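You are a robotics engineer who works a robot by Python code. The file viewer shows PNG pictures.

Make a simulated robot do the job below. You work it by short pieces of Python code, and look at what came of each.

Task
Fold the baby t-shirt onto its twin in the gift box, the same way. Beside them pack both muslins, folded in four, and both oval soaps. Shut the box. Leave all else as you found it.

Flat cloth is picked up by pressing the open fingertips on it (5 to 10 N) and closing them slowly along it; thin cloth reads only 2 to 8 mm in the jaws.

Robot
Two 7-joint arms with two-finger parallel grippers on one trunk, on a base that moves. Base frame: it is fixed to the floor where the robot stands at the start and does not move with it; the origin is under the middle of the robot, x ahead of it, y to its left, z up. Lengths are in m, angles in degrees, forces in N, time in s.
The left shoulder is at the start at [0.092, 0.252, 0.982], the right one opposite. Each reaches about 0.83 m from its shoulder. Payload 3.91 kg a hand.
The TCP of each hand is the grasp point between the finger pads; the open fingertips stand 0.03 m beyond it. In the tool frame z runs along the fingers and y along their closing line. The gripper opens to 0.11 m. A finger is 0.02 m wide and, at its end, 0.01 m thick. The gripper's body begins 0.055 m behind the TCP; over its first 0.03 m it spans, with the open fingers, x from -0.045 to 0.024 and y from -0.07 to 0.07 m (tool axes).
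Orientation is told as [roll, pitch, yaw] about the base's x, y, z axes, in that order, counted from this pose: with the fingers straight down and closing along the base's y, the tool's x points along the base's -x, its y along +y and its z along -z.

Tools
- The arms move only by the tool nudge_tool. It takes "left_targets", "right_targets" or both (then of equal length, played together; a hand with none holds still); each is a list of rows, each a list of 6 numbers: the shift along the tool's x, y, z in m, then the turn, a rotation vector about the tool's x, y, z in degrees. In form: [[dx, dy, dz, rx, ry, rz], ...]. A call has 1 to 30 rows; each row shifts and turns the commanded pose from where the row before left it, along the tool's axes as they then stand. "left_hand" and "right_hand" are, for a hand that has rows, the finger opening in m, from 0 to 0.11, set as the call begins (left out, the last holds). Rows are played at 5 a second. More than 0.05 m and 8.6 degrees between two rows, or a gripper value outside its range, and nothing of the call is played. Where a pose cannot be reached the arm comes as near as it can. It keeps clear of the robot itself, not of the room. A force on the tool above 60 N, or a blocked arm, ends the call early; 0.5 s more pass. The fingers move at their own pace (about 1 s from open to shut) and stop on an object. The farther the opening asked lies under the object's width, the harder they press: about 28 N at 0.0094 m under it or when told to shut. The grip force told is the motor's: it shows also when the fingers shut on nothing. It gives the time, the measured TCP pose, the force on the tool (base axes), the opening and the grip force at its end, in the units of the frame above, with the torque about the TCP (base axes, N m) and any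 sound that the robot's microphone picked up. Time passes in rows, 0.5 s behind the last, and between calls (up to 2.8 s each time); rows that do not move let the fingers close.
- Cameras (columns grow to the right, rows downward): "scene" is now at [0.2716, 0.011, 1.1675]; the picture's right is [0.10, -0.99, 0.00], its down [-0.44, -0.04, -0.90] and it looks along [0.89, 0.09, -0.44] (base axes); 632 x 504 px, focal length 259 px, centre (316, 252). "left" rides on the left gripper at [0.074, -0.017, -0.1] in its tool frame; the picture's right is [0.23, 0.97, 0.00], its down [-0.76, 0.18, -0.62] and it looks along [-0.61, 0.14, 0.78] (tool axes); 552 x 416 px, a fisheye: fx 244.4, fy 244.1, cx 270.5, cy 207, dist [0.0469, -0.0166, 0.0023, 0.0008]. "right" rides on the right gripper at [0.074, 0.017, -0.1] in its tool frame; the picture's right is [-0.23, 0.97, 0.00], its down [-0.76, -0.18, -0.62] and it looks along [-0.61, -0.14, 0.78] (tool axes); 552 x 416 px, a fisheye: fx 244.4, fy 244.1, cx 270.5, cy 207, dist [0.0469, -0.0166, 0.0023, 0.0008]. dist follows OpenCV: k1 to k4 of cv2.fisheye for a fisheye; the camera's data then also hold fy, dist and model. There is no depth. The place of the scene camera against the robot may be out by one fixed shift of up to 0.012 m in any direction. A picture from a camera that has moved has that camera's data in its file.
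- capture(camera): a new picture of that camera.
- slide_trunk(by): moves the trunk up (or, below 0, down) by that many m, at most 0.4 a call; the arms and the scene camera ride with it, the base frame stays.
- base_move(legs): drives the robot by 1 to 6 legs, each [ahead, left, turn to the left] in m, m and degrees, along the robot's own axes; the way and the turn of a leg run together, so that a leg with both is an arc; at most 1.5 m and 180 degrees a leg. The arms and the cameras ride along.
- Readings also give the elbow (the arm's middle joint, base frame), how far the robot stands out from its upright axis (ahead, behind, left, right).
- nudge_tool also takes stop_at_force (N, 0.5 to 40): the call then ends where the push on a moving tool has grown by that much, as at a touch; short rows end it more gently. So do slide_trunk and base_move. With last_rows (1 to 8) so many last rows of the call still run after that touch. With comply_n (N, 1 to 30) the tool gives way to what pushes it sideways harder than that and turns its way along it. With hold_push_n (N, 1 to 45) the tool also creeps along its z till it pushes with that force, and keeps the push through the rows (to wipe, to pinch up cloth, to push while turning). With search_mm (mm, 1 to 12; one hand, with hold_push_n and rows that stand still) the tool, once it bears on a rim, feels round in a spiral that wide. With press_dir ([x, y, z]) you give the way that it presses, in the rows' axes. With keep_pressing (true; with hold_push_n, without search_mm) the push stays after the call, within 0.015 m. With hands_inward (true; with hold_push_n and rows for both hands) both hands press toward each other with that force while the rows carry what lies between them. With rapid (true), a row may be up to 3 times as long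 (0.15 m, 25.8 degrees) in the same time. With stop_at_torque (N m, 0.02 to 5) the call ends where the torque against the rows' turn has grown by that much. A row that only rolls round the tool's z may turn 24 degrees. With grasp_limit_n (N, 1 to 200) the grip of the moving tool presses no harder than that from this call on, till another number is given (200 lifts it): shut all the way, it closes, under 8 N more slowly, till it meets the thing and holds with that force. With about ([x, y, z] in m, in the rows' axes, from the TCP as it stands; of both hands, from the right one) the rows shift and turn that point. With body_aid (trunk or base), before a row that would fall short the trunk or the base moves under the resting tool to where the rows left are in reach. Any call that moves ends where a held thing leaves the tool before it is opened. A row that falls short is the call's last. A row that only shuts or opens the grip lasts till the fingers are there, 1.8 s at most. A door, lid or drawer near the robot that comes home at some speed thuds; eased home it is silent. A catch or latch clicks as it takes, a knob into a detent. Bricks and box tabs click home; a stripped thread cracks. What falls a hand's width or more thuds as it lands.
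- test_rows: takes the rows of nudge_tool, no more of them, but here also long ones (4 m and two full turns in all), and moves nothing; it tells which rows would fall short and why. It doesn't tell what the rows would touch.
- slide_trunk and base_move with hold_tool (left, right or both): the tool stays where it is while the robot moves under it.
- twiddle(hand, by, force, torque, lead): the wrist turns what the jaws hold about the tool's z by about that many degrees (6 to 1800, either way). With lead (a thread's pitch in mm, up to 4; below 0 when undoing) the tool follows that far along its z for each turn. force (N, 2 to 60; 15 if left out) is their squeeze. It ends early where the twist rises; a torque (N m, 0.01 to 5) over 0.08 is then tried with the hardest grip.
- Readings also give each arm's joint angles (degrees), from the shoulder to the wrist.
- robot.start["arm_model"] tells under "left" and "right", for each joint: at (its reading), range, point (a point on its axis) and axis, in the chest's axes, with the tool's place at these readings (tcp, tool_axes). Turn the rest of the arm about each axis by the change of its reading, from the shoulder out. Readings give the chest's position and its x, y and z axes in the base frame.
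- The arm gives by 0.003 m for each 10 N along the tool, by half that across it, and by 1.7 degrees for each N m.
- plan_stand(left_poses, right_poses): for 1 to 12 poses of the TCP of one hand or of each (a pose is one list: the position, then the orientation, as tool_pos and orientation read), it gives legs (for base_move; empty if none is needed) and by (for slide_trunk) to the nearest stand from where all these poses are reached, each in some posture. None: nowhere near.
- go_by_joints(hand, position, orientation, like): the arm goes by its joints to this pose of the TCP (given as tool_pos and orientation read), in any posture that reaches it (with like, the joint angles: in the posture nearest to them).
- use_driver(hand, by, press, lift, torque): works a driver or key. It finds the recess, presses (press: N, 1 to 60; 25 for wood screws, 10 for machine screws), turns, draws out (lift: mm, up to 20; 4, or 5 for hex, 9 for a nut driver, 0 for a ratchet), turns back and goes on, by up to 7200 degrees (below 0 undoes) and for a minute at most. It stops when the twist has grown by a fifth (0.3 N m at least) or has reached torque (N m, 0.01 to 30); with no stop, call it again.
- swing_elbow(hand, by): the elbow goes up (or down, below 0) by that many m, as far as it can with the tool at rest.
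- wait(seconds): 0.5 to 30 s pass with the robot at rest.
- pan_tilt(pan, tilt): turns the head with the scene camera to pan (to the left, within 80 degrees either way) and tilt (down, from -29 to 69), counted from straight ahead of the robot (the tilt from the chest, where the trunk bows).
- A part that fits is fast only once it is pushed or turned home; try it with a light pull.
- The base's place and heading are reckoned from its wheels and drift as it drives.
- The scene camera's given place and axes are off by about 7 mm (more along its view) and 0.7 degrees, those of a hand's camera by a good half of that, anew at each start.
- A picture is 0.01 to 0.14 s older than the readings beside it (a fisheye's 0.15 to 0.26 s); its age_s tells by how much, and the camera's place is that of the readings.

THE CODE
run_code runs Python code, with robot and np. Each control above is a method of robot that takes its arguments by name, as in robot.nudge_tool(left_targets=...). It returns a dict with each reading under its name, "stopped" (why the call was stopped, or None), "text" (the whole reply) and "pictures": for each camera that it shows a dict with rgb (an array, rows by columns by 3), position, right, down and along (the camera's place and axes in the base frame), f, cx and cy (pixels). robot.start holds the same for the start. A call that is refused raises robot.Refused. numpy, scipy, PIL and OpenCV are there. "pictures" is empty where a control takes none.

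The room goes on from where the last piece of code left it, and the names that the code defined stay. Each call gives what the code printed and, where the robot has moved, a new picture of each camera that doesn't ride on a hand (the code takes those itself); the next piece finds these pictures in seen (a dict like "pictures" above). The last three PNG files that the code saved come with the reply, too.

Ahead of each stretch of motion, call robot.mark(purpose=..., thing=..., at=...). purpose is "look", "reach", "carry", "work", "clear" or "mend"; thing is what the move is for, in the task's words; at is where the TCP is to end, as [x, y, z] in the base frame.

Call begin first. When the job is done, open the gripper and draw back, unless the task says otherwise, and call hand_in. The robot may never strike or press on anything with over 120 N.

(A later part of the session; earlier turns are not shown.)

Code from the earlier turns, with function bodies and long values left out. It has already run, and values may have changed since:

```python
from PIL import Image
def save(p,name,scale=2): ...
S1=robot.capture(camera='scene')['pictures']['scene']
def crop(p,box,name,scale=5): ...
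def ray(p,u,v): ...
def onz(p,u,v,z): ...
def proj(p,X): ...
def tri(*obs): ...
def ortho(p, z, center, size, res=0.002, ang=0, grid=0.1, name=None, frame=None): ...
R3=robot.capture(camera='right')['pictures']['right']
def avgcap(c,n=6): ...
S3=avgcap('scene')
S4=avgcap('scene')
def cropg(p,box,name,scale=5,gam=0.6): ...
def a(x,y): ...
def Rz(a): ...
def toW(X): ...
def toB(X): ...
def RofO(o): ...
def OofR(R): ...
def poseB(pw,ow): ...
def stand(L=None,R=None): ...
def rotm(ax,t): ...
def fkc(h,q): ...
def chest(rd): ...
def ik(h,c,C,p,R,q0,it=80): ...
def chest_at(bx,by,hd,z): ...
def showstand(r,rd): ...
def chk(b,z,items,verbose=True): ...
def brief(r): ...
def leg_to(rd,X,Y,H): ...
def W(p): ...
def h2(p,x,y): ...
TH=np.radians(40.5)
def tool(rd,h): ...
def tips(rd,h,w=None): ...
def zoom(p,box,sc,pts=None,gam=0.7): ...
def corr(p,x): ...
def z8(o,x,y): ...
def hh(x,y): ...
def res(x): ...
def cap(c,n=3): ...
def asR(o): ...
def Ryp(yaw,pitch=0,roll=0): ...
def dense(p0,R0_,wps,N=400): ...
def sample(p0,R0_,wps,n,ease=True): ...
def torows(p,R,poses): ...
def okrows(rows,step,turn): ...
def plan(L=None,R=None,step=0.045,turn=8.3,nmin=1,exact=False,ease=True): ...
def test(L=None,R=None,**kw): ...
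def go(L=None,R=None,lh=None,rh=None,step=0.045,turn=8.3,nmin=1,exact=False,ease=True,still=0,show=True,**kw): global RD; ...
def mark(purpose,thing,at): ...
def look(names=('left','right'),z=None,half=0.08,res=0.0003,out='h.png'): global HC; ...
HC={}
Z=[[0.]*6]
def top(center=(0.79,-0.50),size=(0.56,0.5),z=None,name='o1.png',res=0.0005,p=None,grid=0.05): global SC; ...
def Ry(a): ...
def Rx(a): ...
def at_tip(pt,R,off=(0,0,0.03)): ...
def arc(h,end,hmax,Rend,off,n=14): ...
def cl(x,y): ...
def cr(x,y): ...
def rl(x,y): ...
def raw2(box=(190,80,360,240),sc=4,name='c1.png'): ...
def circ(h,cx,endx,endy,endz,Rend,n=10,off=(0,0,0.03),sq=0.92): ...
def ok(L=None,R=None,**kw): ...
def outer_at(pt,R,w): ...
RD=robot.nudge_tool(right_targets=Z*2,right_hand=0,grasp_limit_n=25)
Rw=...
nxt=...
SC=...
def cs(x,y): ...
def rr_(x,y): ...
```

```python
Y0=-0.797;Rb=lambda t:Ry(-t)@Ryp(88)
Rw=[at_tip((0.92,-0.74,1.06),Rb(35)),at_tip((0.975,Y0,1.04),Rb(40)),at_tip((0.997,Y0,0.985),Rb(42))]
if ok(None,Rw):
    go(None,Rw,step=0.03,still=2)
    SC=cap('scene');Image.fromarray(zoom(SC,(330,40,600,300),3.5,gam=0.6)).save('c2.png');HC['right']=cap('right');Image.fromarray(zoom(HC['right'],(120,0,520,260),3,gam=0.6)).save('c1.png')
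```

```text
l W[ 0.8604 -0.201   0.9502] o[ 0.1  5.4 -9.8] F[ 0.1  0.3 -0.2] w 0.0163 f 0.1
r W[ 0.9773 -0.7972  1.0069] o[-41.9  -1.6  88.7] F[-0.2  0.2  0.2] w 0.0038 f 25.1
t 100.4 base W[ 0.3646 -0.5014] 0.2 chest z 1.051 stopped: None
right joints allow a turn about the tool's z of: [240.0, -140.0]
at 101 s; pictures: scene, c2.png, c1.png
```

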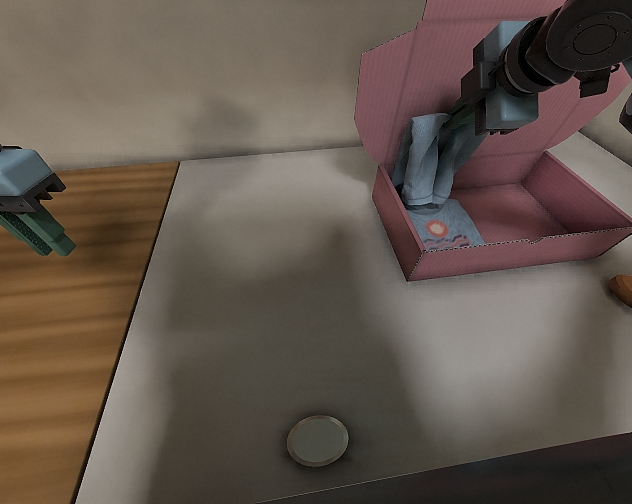

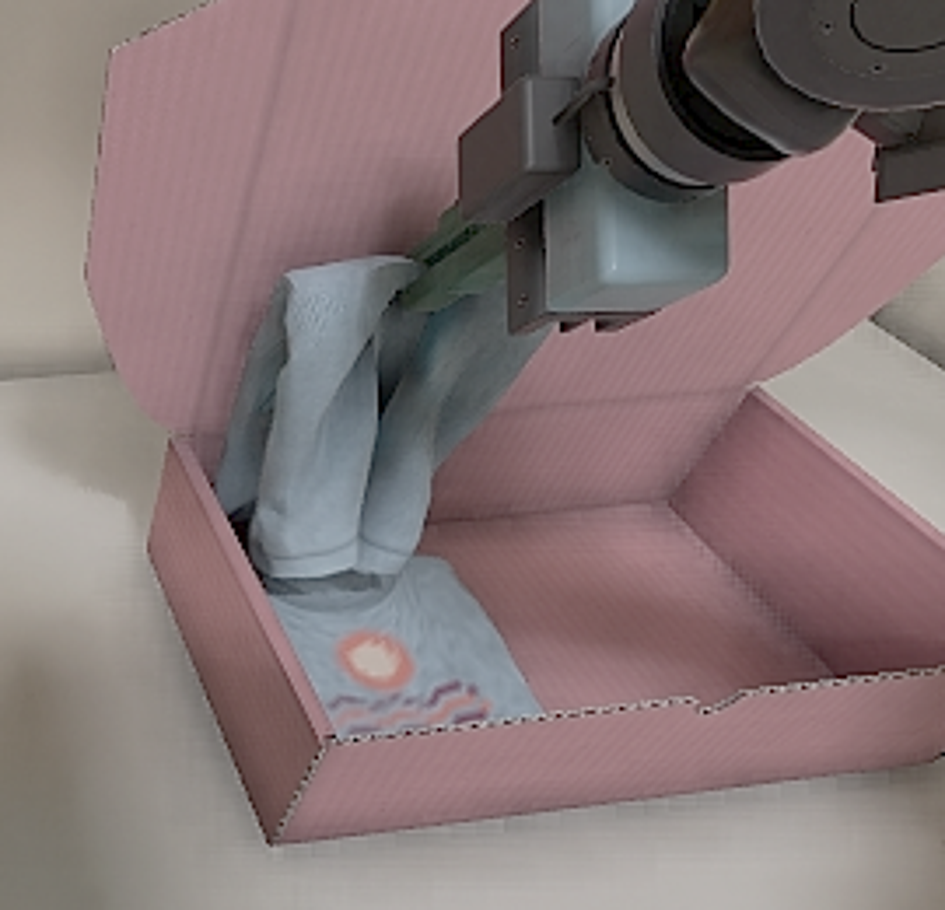

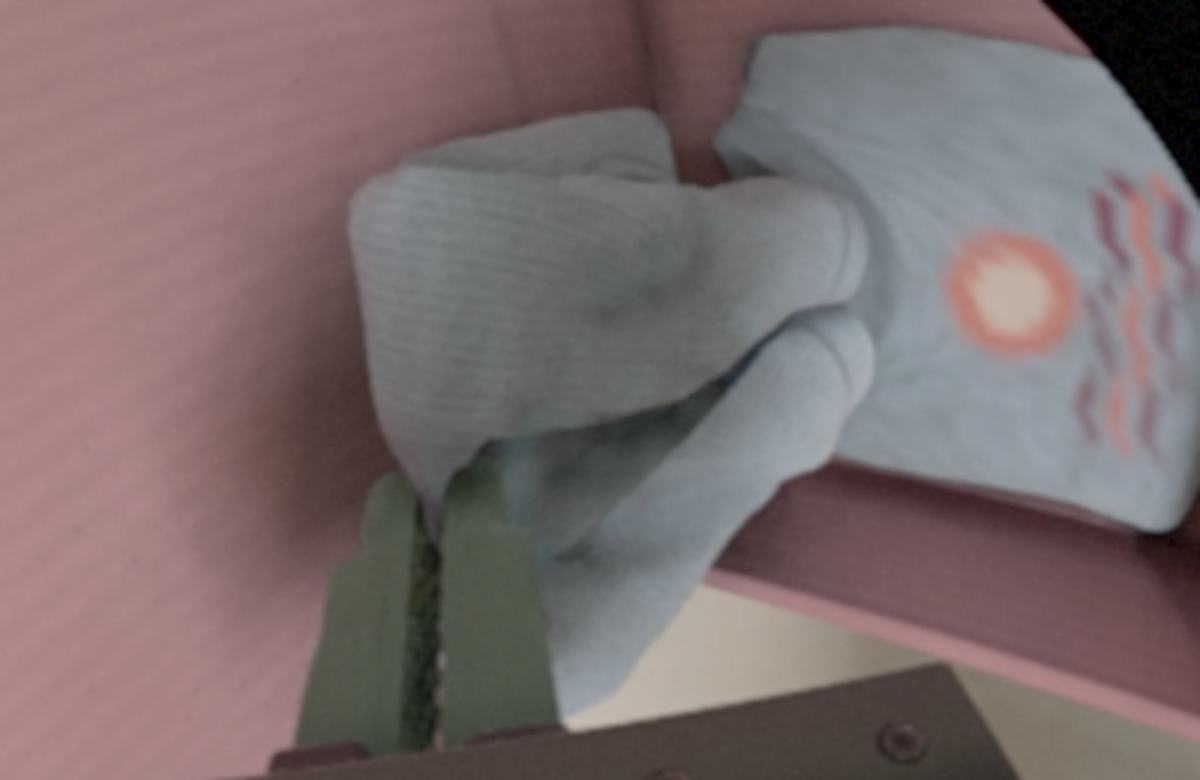

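```python
Y0=-0.800
Rw=[at_tip((0.985,Y0,0.968),Rb(42)),at_tip((0.955,Y0,0.952),Rb(40)),at_tip((0.915,Y0,0.925),Rb(34)),at_tip((0.878,Y0,0.89),Rb(26)),at_tip((0.850,Y0,0.850),Rb(16))]
if ok(None,Rw):
    go(None,Rw,step=0.018)
    SC=cap('scene');Image.fromarray(zoom(SC,(330,100,600,330),3.5,gam=0.6)).save('c2.png');HC['right']=cap('right');Image.fromarray(zoom(HC['right'],(0,0,552,300),2.3,gam=0.6)).save('c1.png')
```

```text
l W[ 0.8605 -0.201   0.9502] o[ 0.2  5.4 -9.8] F[0.1 0.2 0.1] w 0.0163 f 0.0
r W[ 0.8418 -0.7997  0.8782] o[-16.2  -0.4  87.9] F[-0.1  0.3  0.5] w 0.0038 f 24.5
t 104.2 base W[ 0.3646 -0.5014] 0.2 chest z 1.052 stopped: None
right joints allow a turn about the tool's z of: [200.0, -140.0]
at 104 s; pictures: scene, c2.png, c1.png
```

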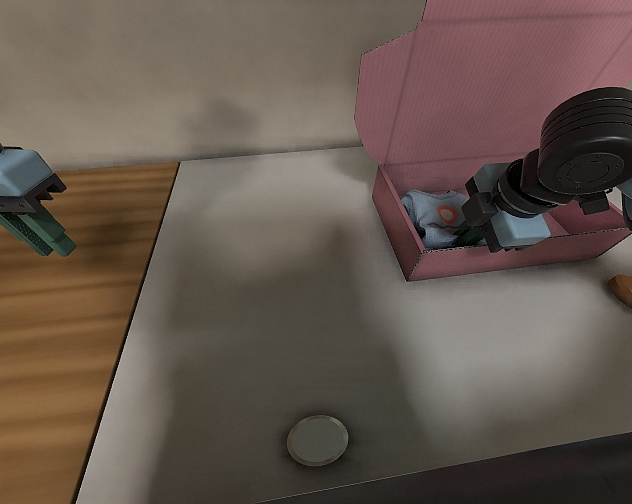

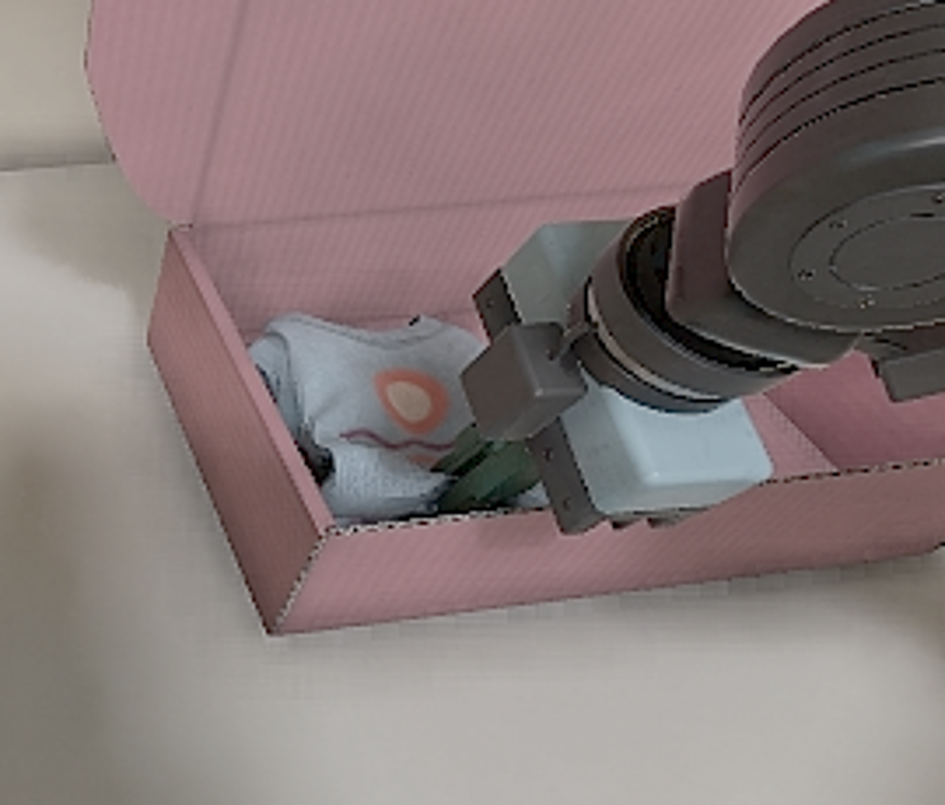

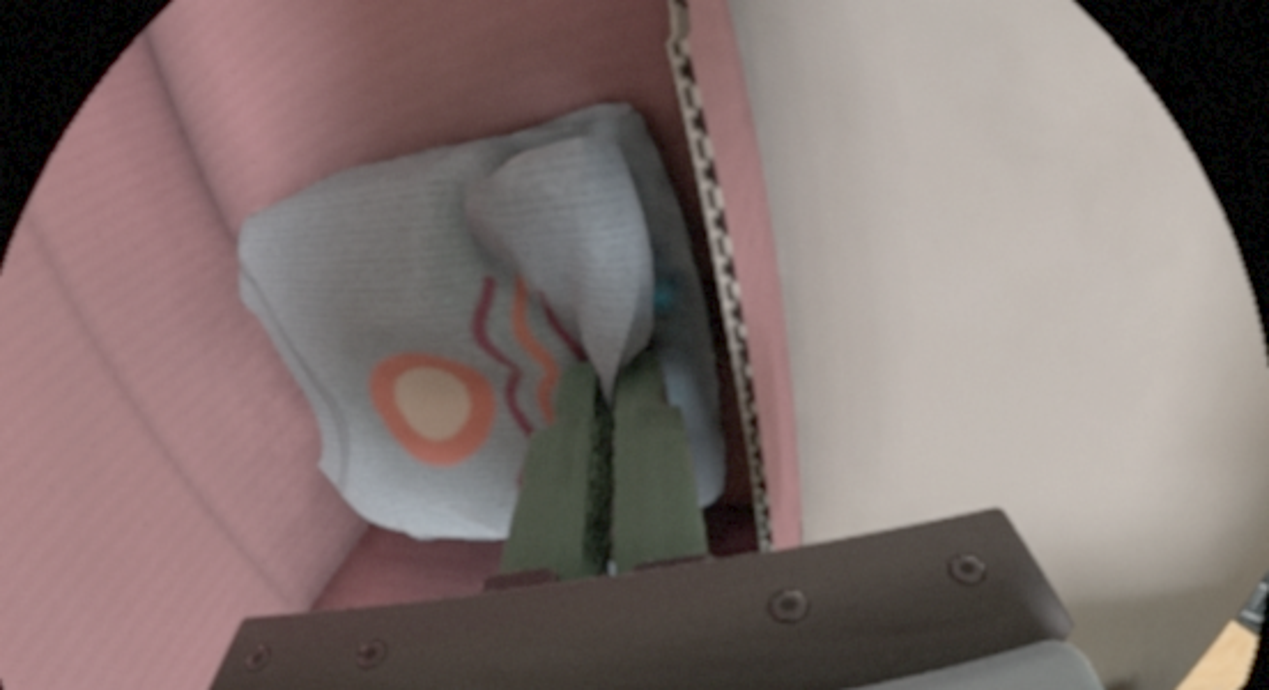

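```python
def cs(x,y):return (SC,330+x/3.5-.5,100+y/3.5-.5)
def cr(x,y):return (HC['right'],x/2.3-.5,y/2.3-.5)
print('sun',tri(cs(408,403),cr(432,405)))
print('neck L',tri(cs(292,313),cr(320,466)))
print('neck R',tri(cs(420,317),cr(242,300)))
print('shoulder L',tri(cs(250,345),cr(410,535)))
q=dict(HC['right']);top(center=(0.92,-0.82),size=(0.3,0.28),res=0.0003,z=0.845,p=q,name='o1.png');SC=cap('scene')
top(center=(0.92,-0.82),size=(0.3,0.28),res=0.0003,z=0.845,p=SC,name='o2.png')
```

```text
sun (array([ 0.9082, -0.8029,  0.8522]), [0.0005, 0.0005])
neck L (array([ 0.9965, -0.7748,  0.8443]), [0.0004, 0.0004])
neck R (array([ 0.9868, -0.8524,  0.8409]), [0.0005, 0.0005])
shoulder L (array([ 0.9659, -0.7369,  0.8478]), [0.0025, 0.0025])
at 104 s; pictures: o1.png, o2.png
```

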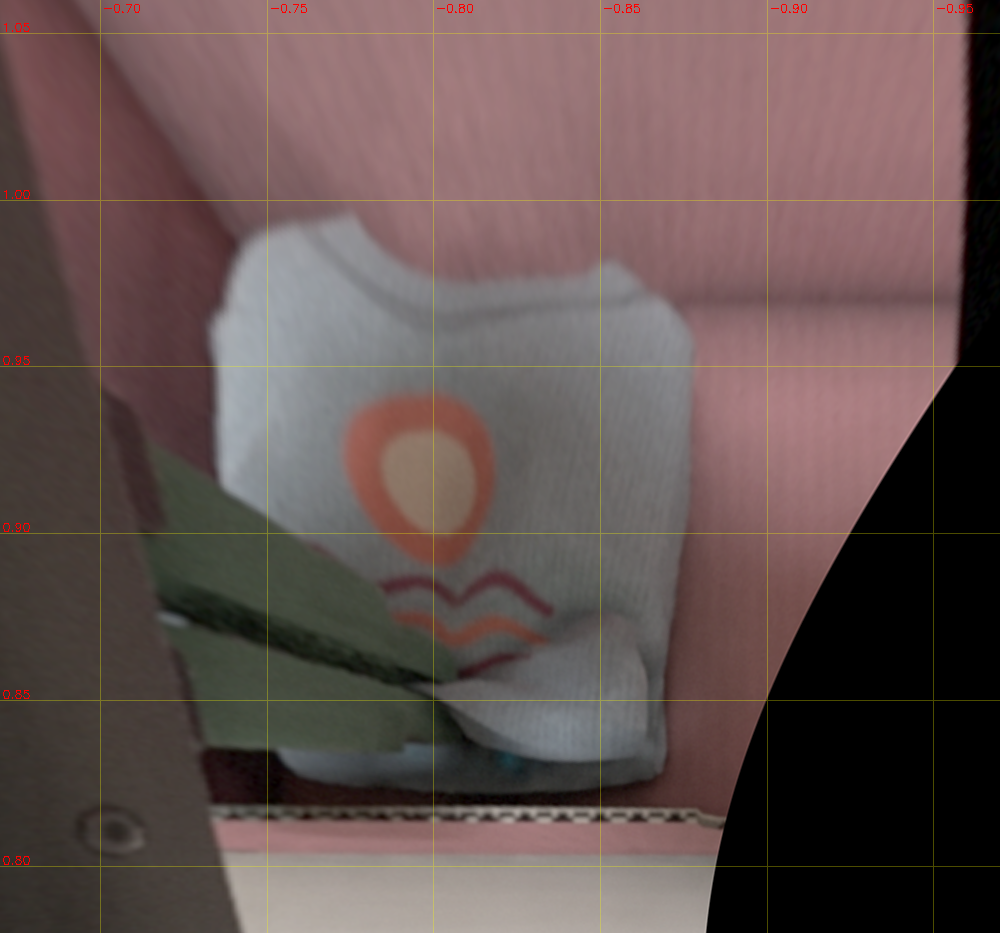

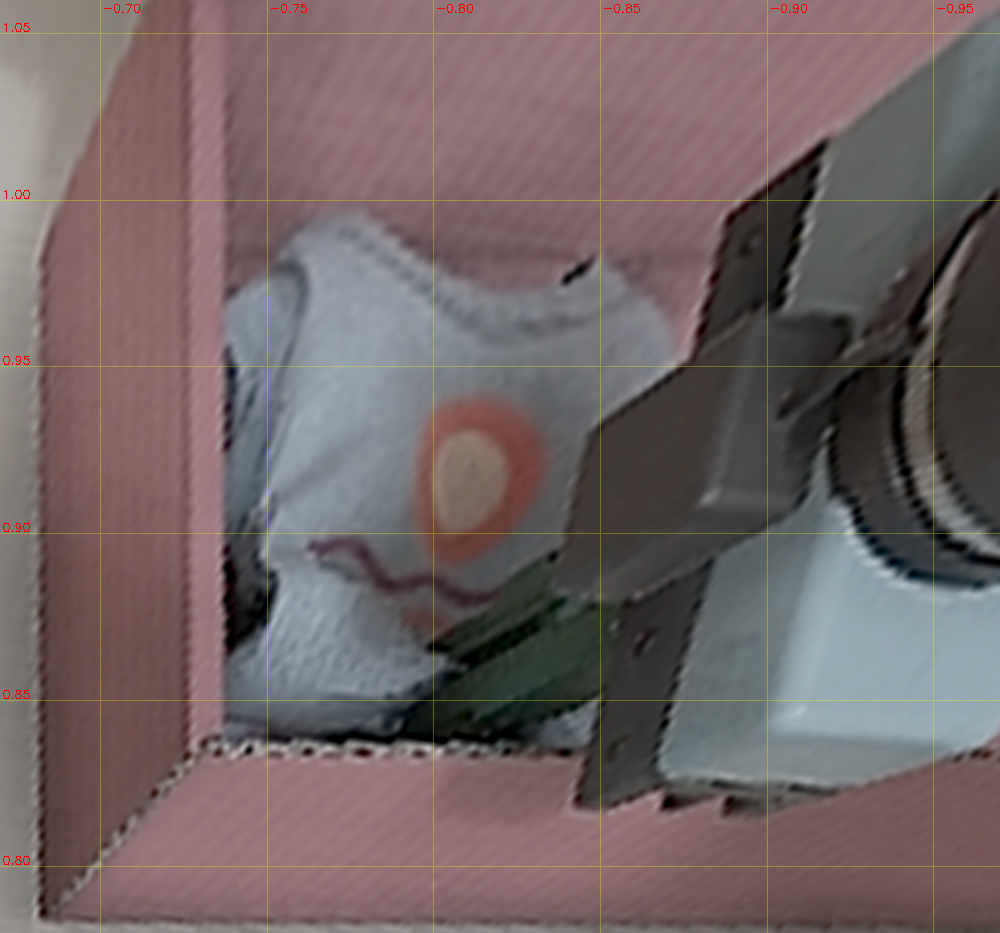

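```python
Rw=[at_tip((0.848,-0.798,0.868),Rb(30)),at_tip((0.845,-0.796,0.892),Rb(53))]
nx=[at_tip((0.82,-0.796,0.915),Rb(53)),at_tip((0.80,-0.80,0.97),Rb(35))]
if ok(None,Rw+nx):
    go(None,Rw,step=0.02,turn=6)
    SC=cap('scene');Image.fromarray(zoom(SC,(330,100,600,330),3.5,gam=0.6)).save('c2.png');HC['right']=cap('right');Image.fromarray(zoom(HC['right'],(0,0,552,300),2.3,gam=0.6)).save('c1.png')
```

```text
right hand would fall short: row 6, 7 (row 6: joint 4 at its end (1 is at the shoulder); short by 0.01 m and 7.0 degrees; another posture of the arm reaches the last pose; with body_aid the robot looks for a place from which the rows are in reach)
at 104 s; pictures: scene
```

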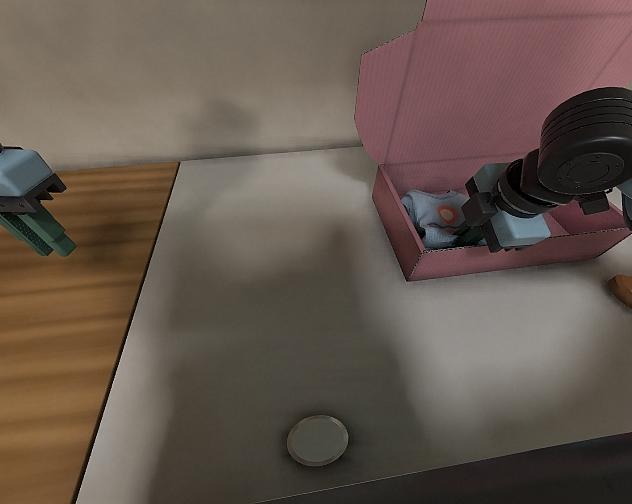

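```python
Rw=[at_tip((0.848,-0.798,0.865),Rb(30)),at_tip((0.845,-0.796,0.886),Rb(50))]
nx=[at_tip((0.826,-0.796,0.908),Rb(42)),at_tip((0.81,-0.80,0.97),Rb(20))]
if ok(None,Rw+nx):
    go(None,Rw,step=0.02,turn=6)
    SC=cap('scene');Image.fromarray(zoom(SC,(330,100,600,330),3.5,gam=0.6)).save('c2.png');HC['right']=cap('right');Image.fromarray(zoom(HC['right'],(0,0,552,300),2.3,gam=0.6)).save('c1.png')
```

```text
right hand would fall short: row 5, 6 (row 5: joint 4 at its end (1 is at the shoulder); short by 0.005 m and 4.0 degrees; another posture of the arm reaches the last pose; with body_aid the robot looks for a place from which the rows are in reach)
at 104 s; pictures: scene
```

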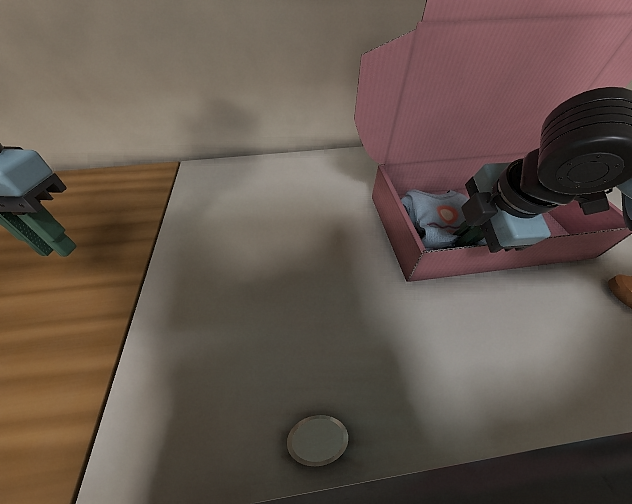

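```python
Rw=[at_tip((0.848,-0.798,0.862),Rb(28)),at_tip((0.845,-0.796,0.880),Rb(43))]
nx=[at_tip((0.828,-0.796,0.905),Rb(38)),at_tip((0.81,-0.80,0.97),Rb(20))]
if ok(None,Rw+nx):
    go(None,Rw,step=0.02,turn=6)
    SC=cap('scene');Image.fromarray(zoom(SC,(330,100,600,330),3.5,gam=0.6)).save('c2.png');HC['right']=cap('right');Image.fromarray(zoom(HC['right'],(0,0,552,300),2.3,gam=0.6)).save('c1.png')
```

```text
right hand would fall short: row 5 (row 5: joint 4 at its end (1 is at the shoulder); short by 0.01 m and 1.0 degrees; another posture of the arm reaches the last pose; with body_aid the robot looks for a place from which the rows are in reach)
at 104 s; pictures: scene
```

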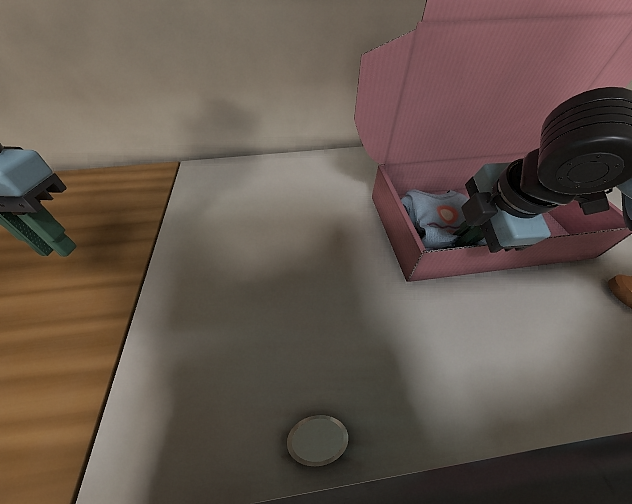

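```python
RD=robot.base_move(legs=[[-0.07,0,0]],hold_tool='right');brief(RD)
Rw=[at_tip((0.848,-0.798,0.868),Rb(30)),at_tip((0.845,-0.796,0.890),Rb(54))]
nx=[at_tip((0.822,-0.796,0.912),Rb(52)),at_tip((0.80,-0.80,0.97),Rb(30))]
if ok(None,Rw+nx):
    go(None,Rw,step=0.02,turn=6)
    SC=cap('scene');Image.fromarray(zoom(SC,(330,100,600,330),3.5,gam=0.6)).save('c2.png');HC['right']=cap('right');Image.fromarray(zoom(HC['right'],(0,0,552,300),2.3,gam=0.6)).save('c1.png')
```

```text
l W[ 0.789  -0.2015  0.9503] o[ 0.2  5.4 -9.9] F[0.1 0.2 0. ] w 0.0163 f 0.1
r W[ 0.8403 -0.8008  0.8786] o[-16.2  -0.3  88. ] F[-0.3  0.4  0.5] w 0.0038 f 24.7
t 106.2 base W[ 0.2929 -0.5029] -0.2 chest z 1.054 stopped: None
l W[ 0.7897 -0.2012  0.9501] o[ 0.1  5.4 -9.9] F[-0.   0.1  0.2] w 0.0163 f 0.1
r W[ 0.8211 -0.7956  0.9072] o[-54.   -1.5  88.8] F[-0.1 -0.   0.3] w 0.0036 f 24.8
t 108.5 base W[ 0.293  -0.5029] -0.2 chest z 1.054 stopped: None
right joints allow a turn about the tool's z of: [280.0, -170.0]
at 109 s; pictures: scene, c2.png, c1.png
```

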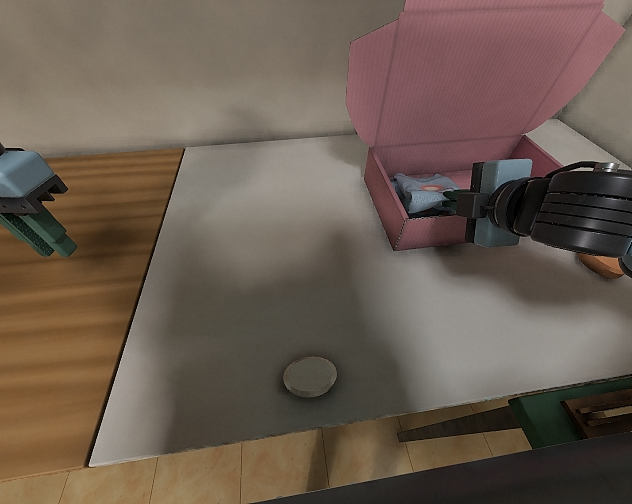

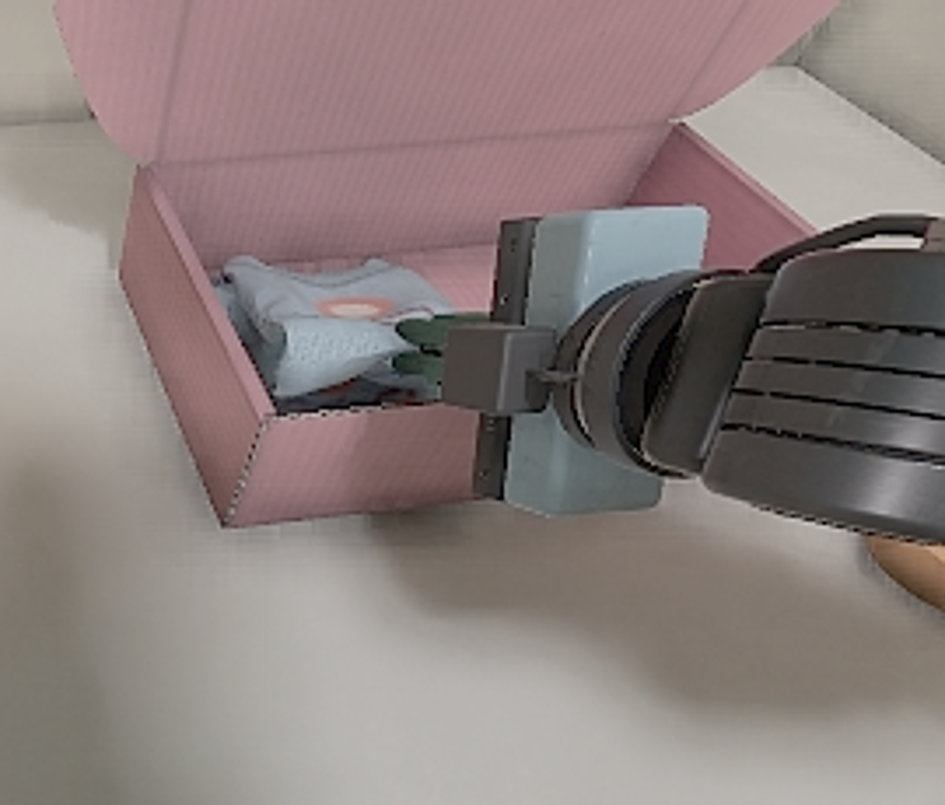

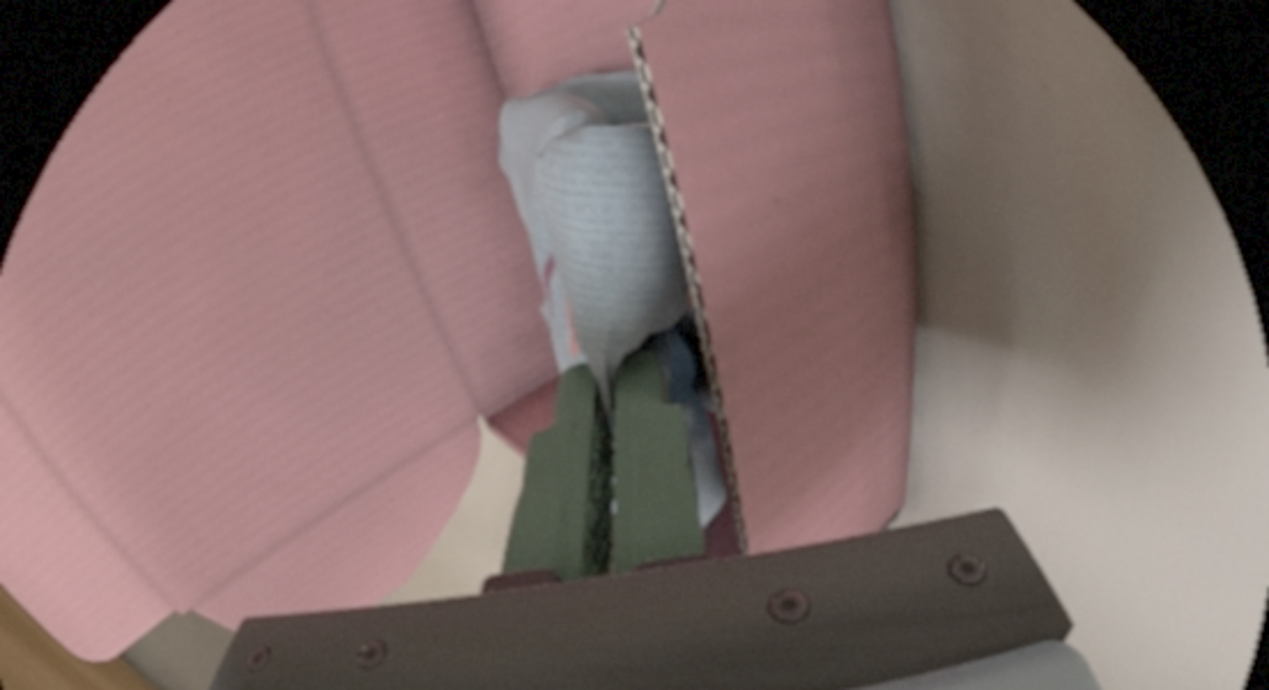

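```python
pr,Rr=tool(RD,'right')
mark("clear","baby t-shirt",(0.84,-0.80,1.04))
go(None,[(pr+[0,0,0.002],Rr),(pr+[-0.003,0,0.005],Rr),(pr+[-0.012,0,0.013],Rr),(pr+[-0.026,0,0.025],Rr)],rh=0.014,exact=True,show=False)
Rw=[at_tip((0.80,-0.80,0.955),Ry(-35)@Ryp(70)),((0.85,-0.82,1.04),Ryp(20))]
if ok(None,Rw):
    go(None,Rw,rh=0.05,grasp_limit_n=200)
    SC=cap('scene');Image.fromarray(zoom(SC,(340,110,520,270),5,gam=0.6)).save('c2.png');HC['right']=cap('right');Image.fromarray(zoom(HC['right'],(100,0,500,300),3,gam=0.6)).save('c1.png')
    top(center=(0.92,-0.82),size=(0.3,0.28),res=0.0003,z=0.84,p=HC['right'],name='o1.png')
```

```text
l W[ 0.7897 -0.2012  0.95  ] o[ 0.2  5.4 -9.9] F[0.1 0.  0. ] w 0.0163 f 0.1
r W[ 0.8496 -0.82    1.0403] o[-0.2  0.1 20. ] F[-0.5  0.5  0. ] w 0.0498 f 0.0
t 113.2 base W[ 0.293  -0.5029] -0.2 chest z 1.054 stopped: None
right joints allow a turn about the tool's z of: [150.0, -190.0]
at 113 s; pictures: scene, c2.png, c1.png, o1.png
```

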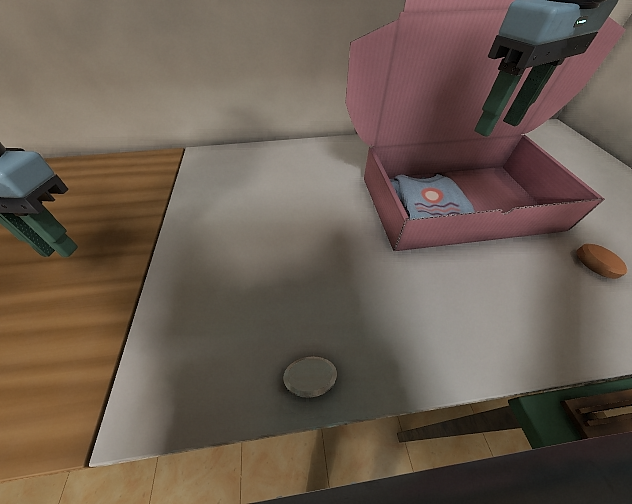

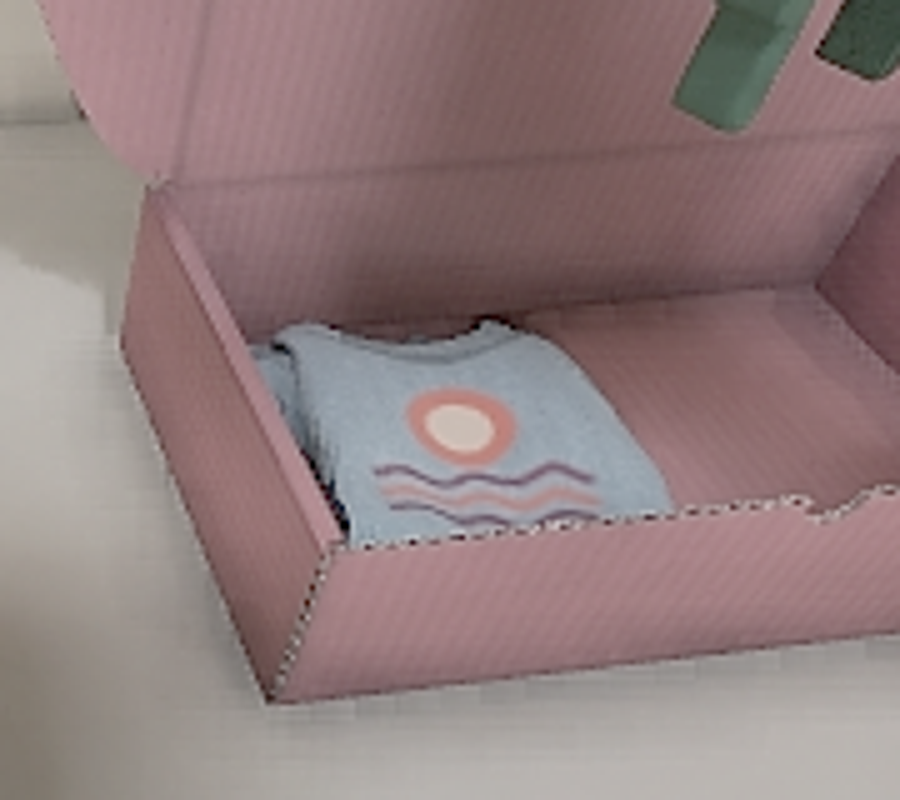

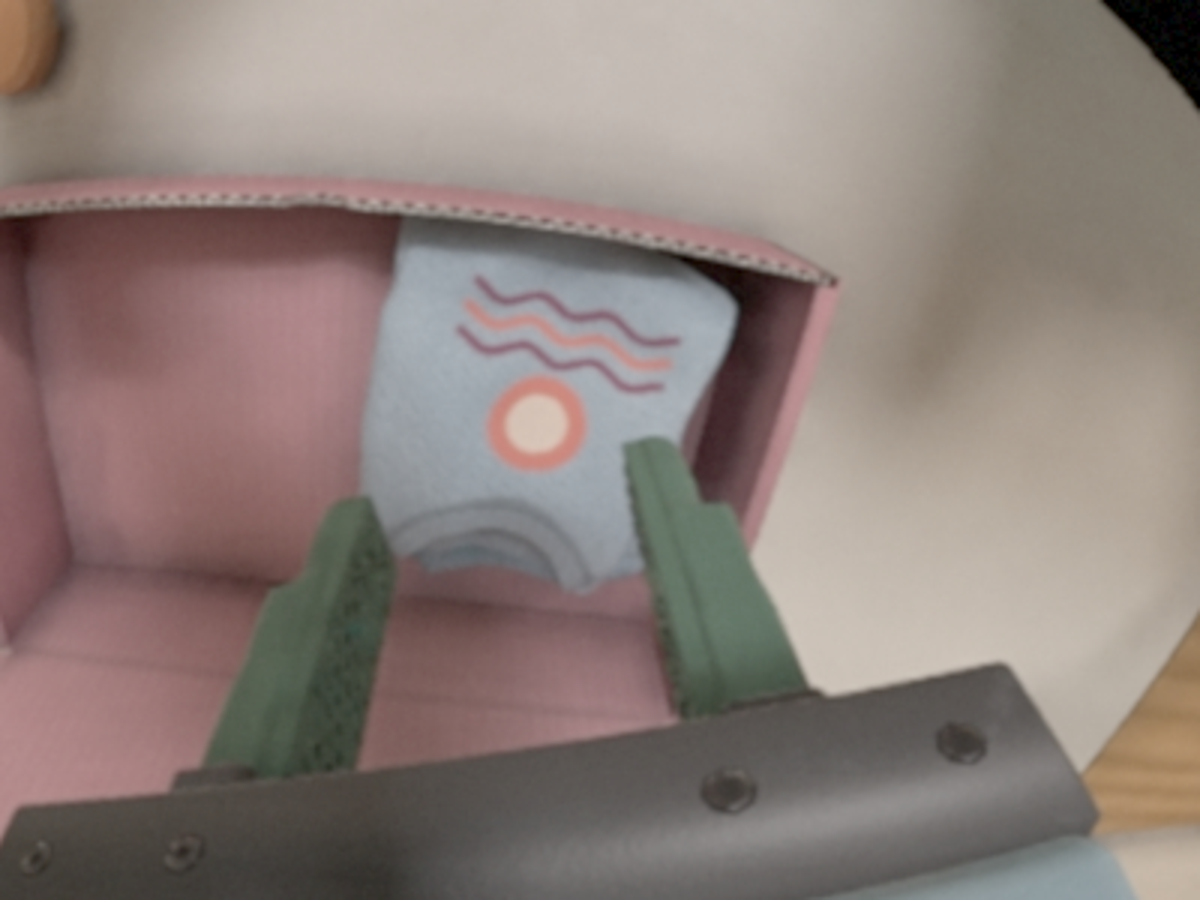

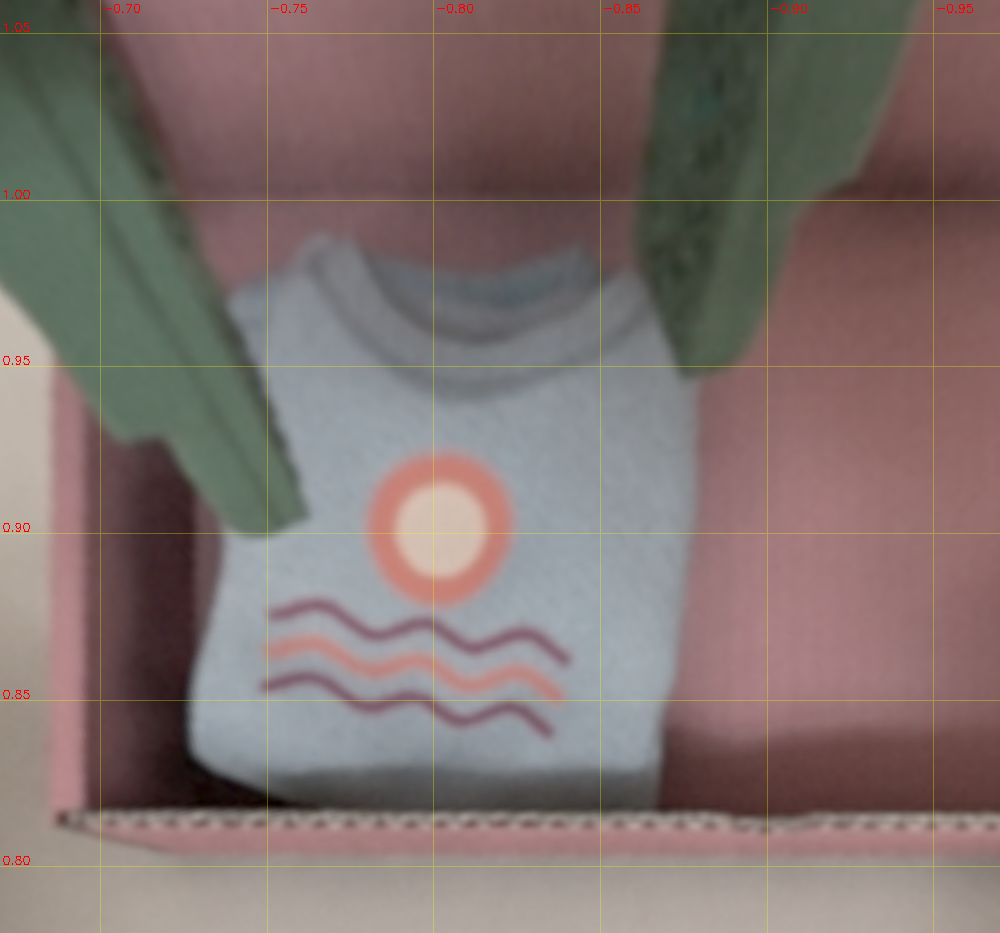

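```python
SC=cap('scene')
print('sun',tri((SC,340+462/5-.5,110+427/5-.5),(HC['right'],100+537/3-.5,423/3-.5)))
print('wave L',tri((SC,340+375/5-.5,110+473/5-.5),(HC['right'],100+663/3-.5,387/3-.5)))
print('wave R',tri((SC,340+591/5-.5,110+481/5-.5),(HC['right'],100+459/3-.5,327/3-.5)))
s4=W(S4)
for z in(0.85,0.95,1.05): print('chair',z,onz(s4,510,236,z),onz(s4,560,290,z),onz(s4,610,330,z))
print('desk corner',onz(s4,529,246,0.75),onz(s4,632,293,0.75))
s3=W(S3);s1=W(S1)
print('orange',[onz(s3,u,v,0.803) for u,v in[(483.5,279.5),(570.5,312),(568,370.5),(464,321)]])
ortho(s1,0.803,(-0.1,-1.0),(1.4,0.9),res=0.0012,ang=-90,name='o1.png');
ortho(W(R3),0.803,(-0.1,-1.0),(1.4,0.9),res=0.0012,ang=-90,name='o2.png');
```

```text
sun (array([ 0.8959, -0.8029,  0.8511]), [0.0002, 0.0002])
wave L (array([ 0.8701, -0.7548,  0.856 ]), [0.0002, 0.0002])
wave R (array([ 0.8584, -0.8395,  0.8507]), [0.0004, 0.0004])
chair 0.85 [-1.208  -0.5081  0.85  ] [-1.0032 -0.2452  0.85  ] [-0.9367 -0.1032  0.85  ]
chair 0.95 [-1.0016 -0.4403  0.95  ] [-0.8324 -0.2231  0.95  ] [-0.7775 -0.1057  0.95  ]
chair 1.05 [-0.7953 -0.3725  1.05  ] [-0.6617 -0.201   1.05  ] [-0.6183 -0.1083  1.05  ]
desk corner [-1.3981 -0.4811  0.75  ] [-1.385 -0.124  0.75 ]
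orange [array([ 0.0843, -1.0445,  0.803 ]), array([-0.1618, -1.0478,  0.803 ]), array([-0.1604, -0.7953,  0.803 ]), array([ 0.0863, -0.7963,  0.803 ])]
at 113 s; pictures: o1.png, o2.png
```

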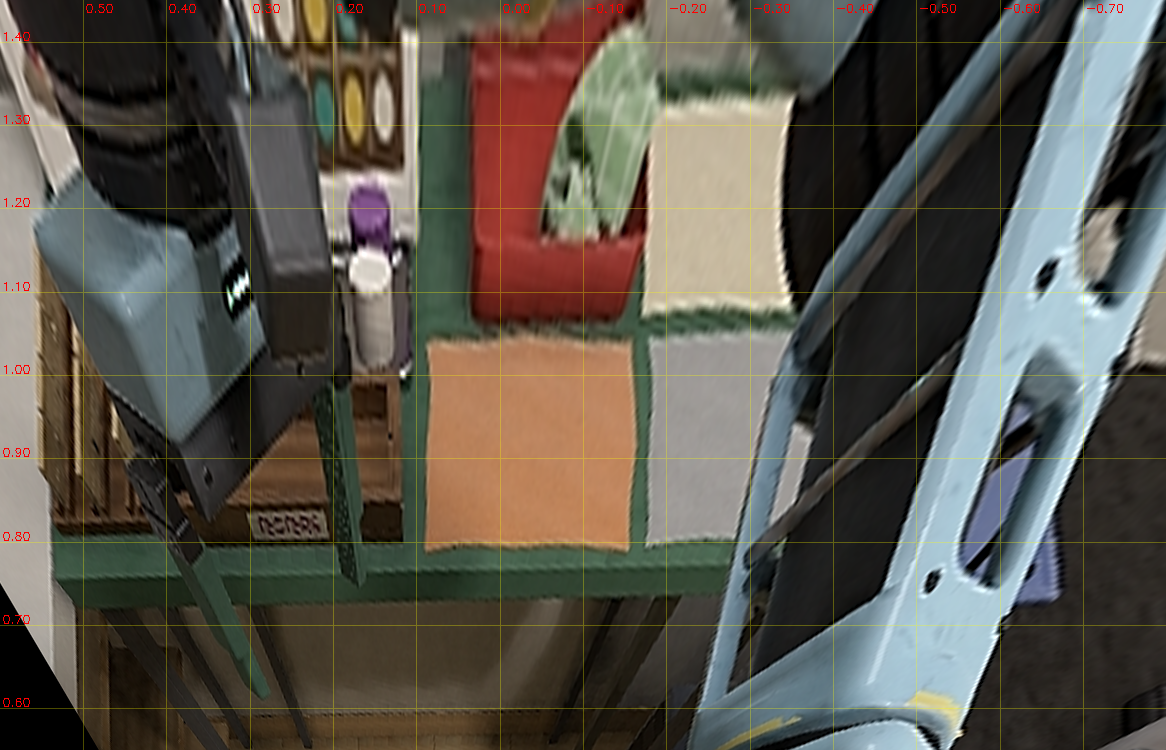

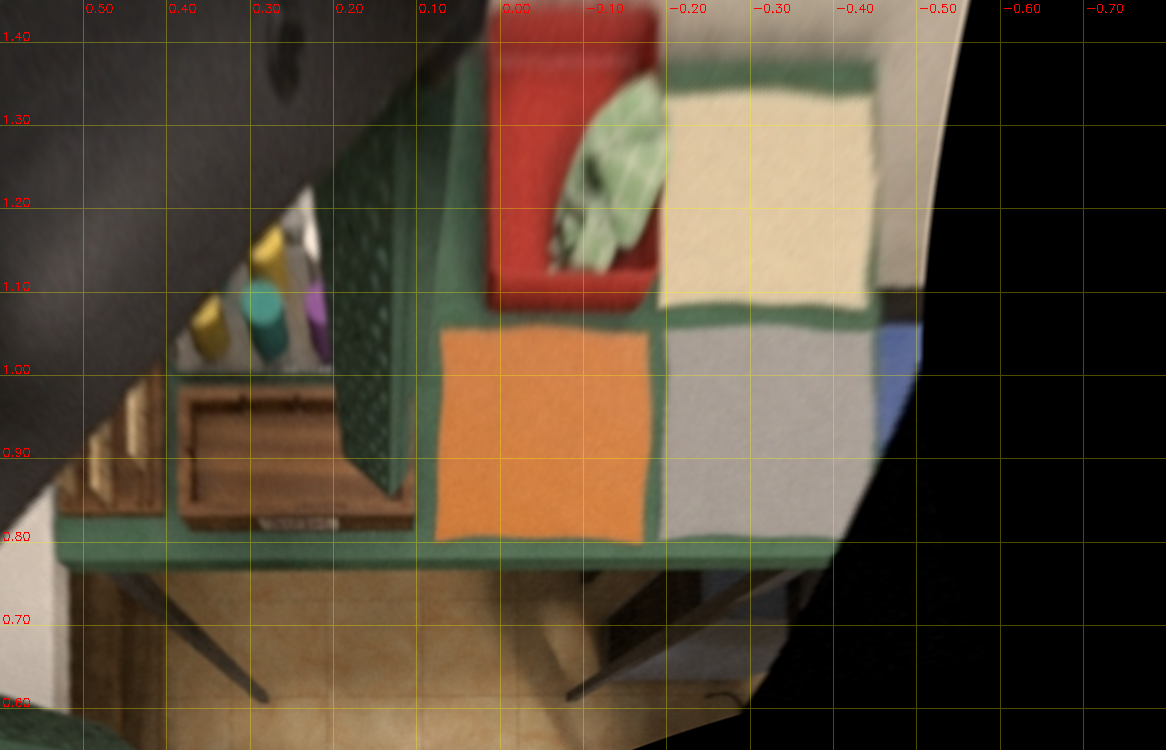

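```python
mark("look","muslins",(-0.40,-1.0,1.04))
lg=leg_to(RD,-0.06,-0.44,-90);print(lg)
# check where the hands pass
x,y,hd=RD['robot x, y, heading'];b0=toW([x,y,0]);h0=np.radians(hd)-TH
rel={h:Rz(-h0)@(tool(RD,h)[0]-b0) for h in('left','right')}
for t in np.linspace(0,1,7):
    th=np.radians(lg[2])*t;d=Rz(h0+th/2)@np.array([lg[0],lg[1],0])*t*np.sinc(th/2/np.pi)
    print((b0+d)[:2].round(2),[(b0+d+Rz(h0+th)@rel[h]).round(2) for h in rel])
```

```text
[-0.32608475450417684, -0.22832642976254947, -89.8]
[ 0.29 -0.5 ] [array([ 0.79, -0.2 ,  0.95]), array([ 0.85, -0.82,  1.04])]
[ 0.23 -0.53] [array([ 0.79, -0.37,  0.95]), array([ 0.69, -0.98,  1.04])]
[ 0.17 -0.55] [array([ 0.75, -0.53,  0.95]), array([ 0.49, -1.1 ,  1.04])]
[ 0.1  -0.54] [array([ 0.67, -0.68,  0.95]), array([ 0.27, -1.16,  1.04])]
[ 0.04 -0.52] [array([ 0.55, -0.8 ,  0.95]), array([ 0.05, -1.16,  1.04])]
[-0.02 -0.49] [array([ 0.41, -0.89,  0.95]), array([-0.18, -1.11,  1.04])]
[-0.06 -0.44] [array([ 0.24, -0.94,  0.95]), array([-0.38, -1.  ,  1.04])]
at 113 s; pictures: none, as the robot has not moved
```

```python
def legs_via(rd,pts):
    out=[];cur=dict(rd)
    for X,Y,H in pts:
        out.append(leg_to(cur,X,Y,H));t=toB([X,Y,0]);cur={'robot x, y, heading':[t[0],t[1],H+np.degrees(TH)]}
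    return out
RD=robot.base_move(legs=legs_via(RD,[(0.13,-0.46,-25),(-0.06,-0.44,-90)]));brief(RD)
RD=robot.pan_tilt(pan=-12,tilt=45)
G1=cap('scene',8);save(G1,'s.png')
HC['right']=cap('right',8);save(HC['right'],'r.png')
```

```text
l W[ 0.2531 -0.9303  0.9502] o[  0.1   5.4 -98.2] F[ 0.5 -0.2  0. ] w 0.0163 f 0.0
r W[-0.3635 -1.0073  1.0405] o[ -0.3   0.  -68.3] F[ 0.2  0.4 -0.1] w 0.0498 f 0.0
t 117.7 base W[-0.0606 -0.4439] -88.5 chest z 1.054 stopped: None
at 119 s; pictures: scene, s.png, r.png
```

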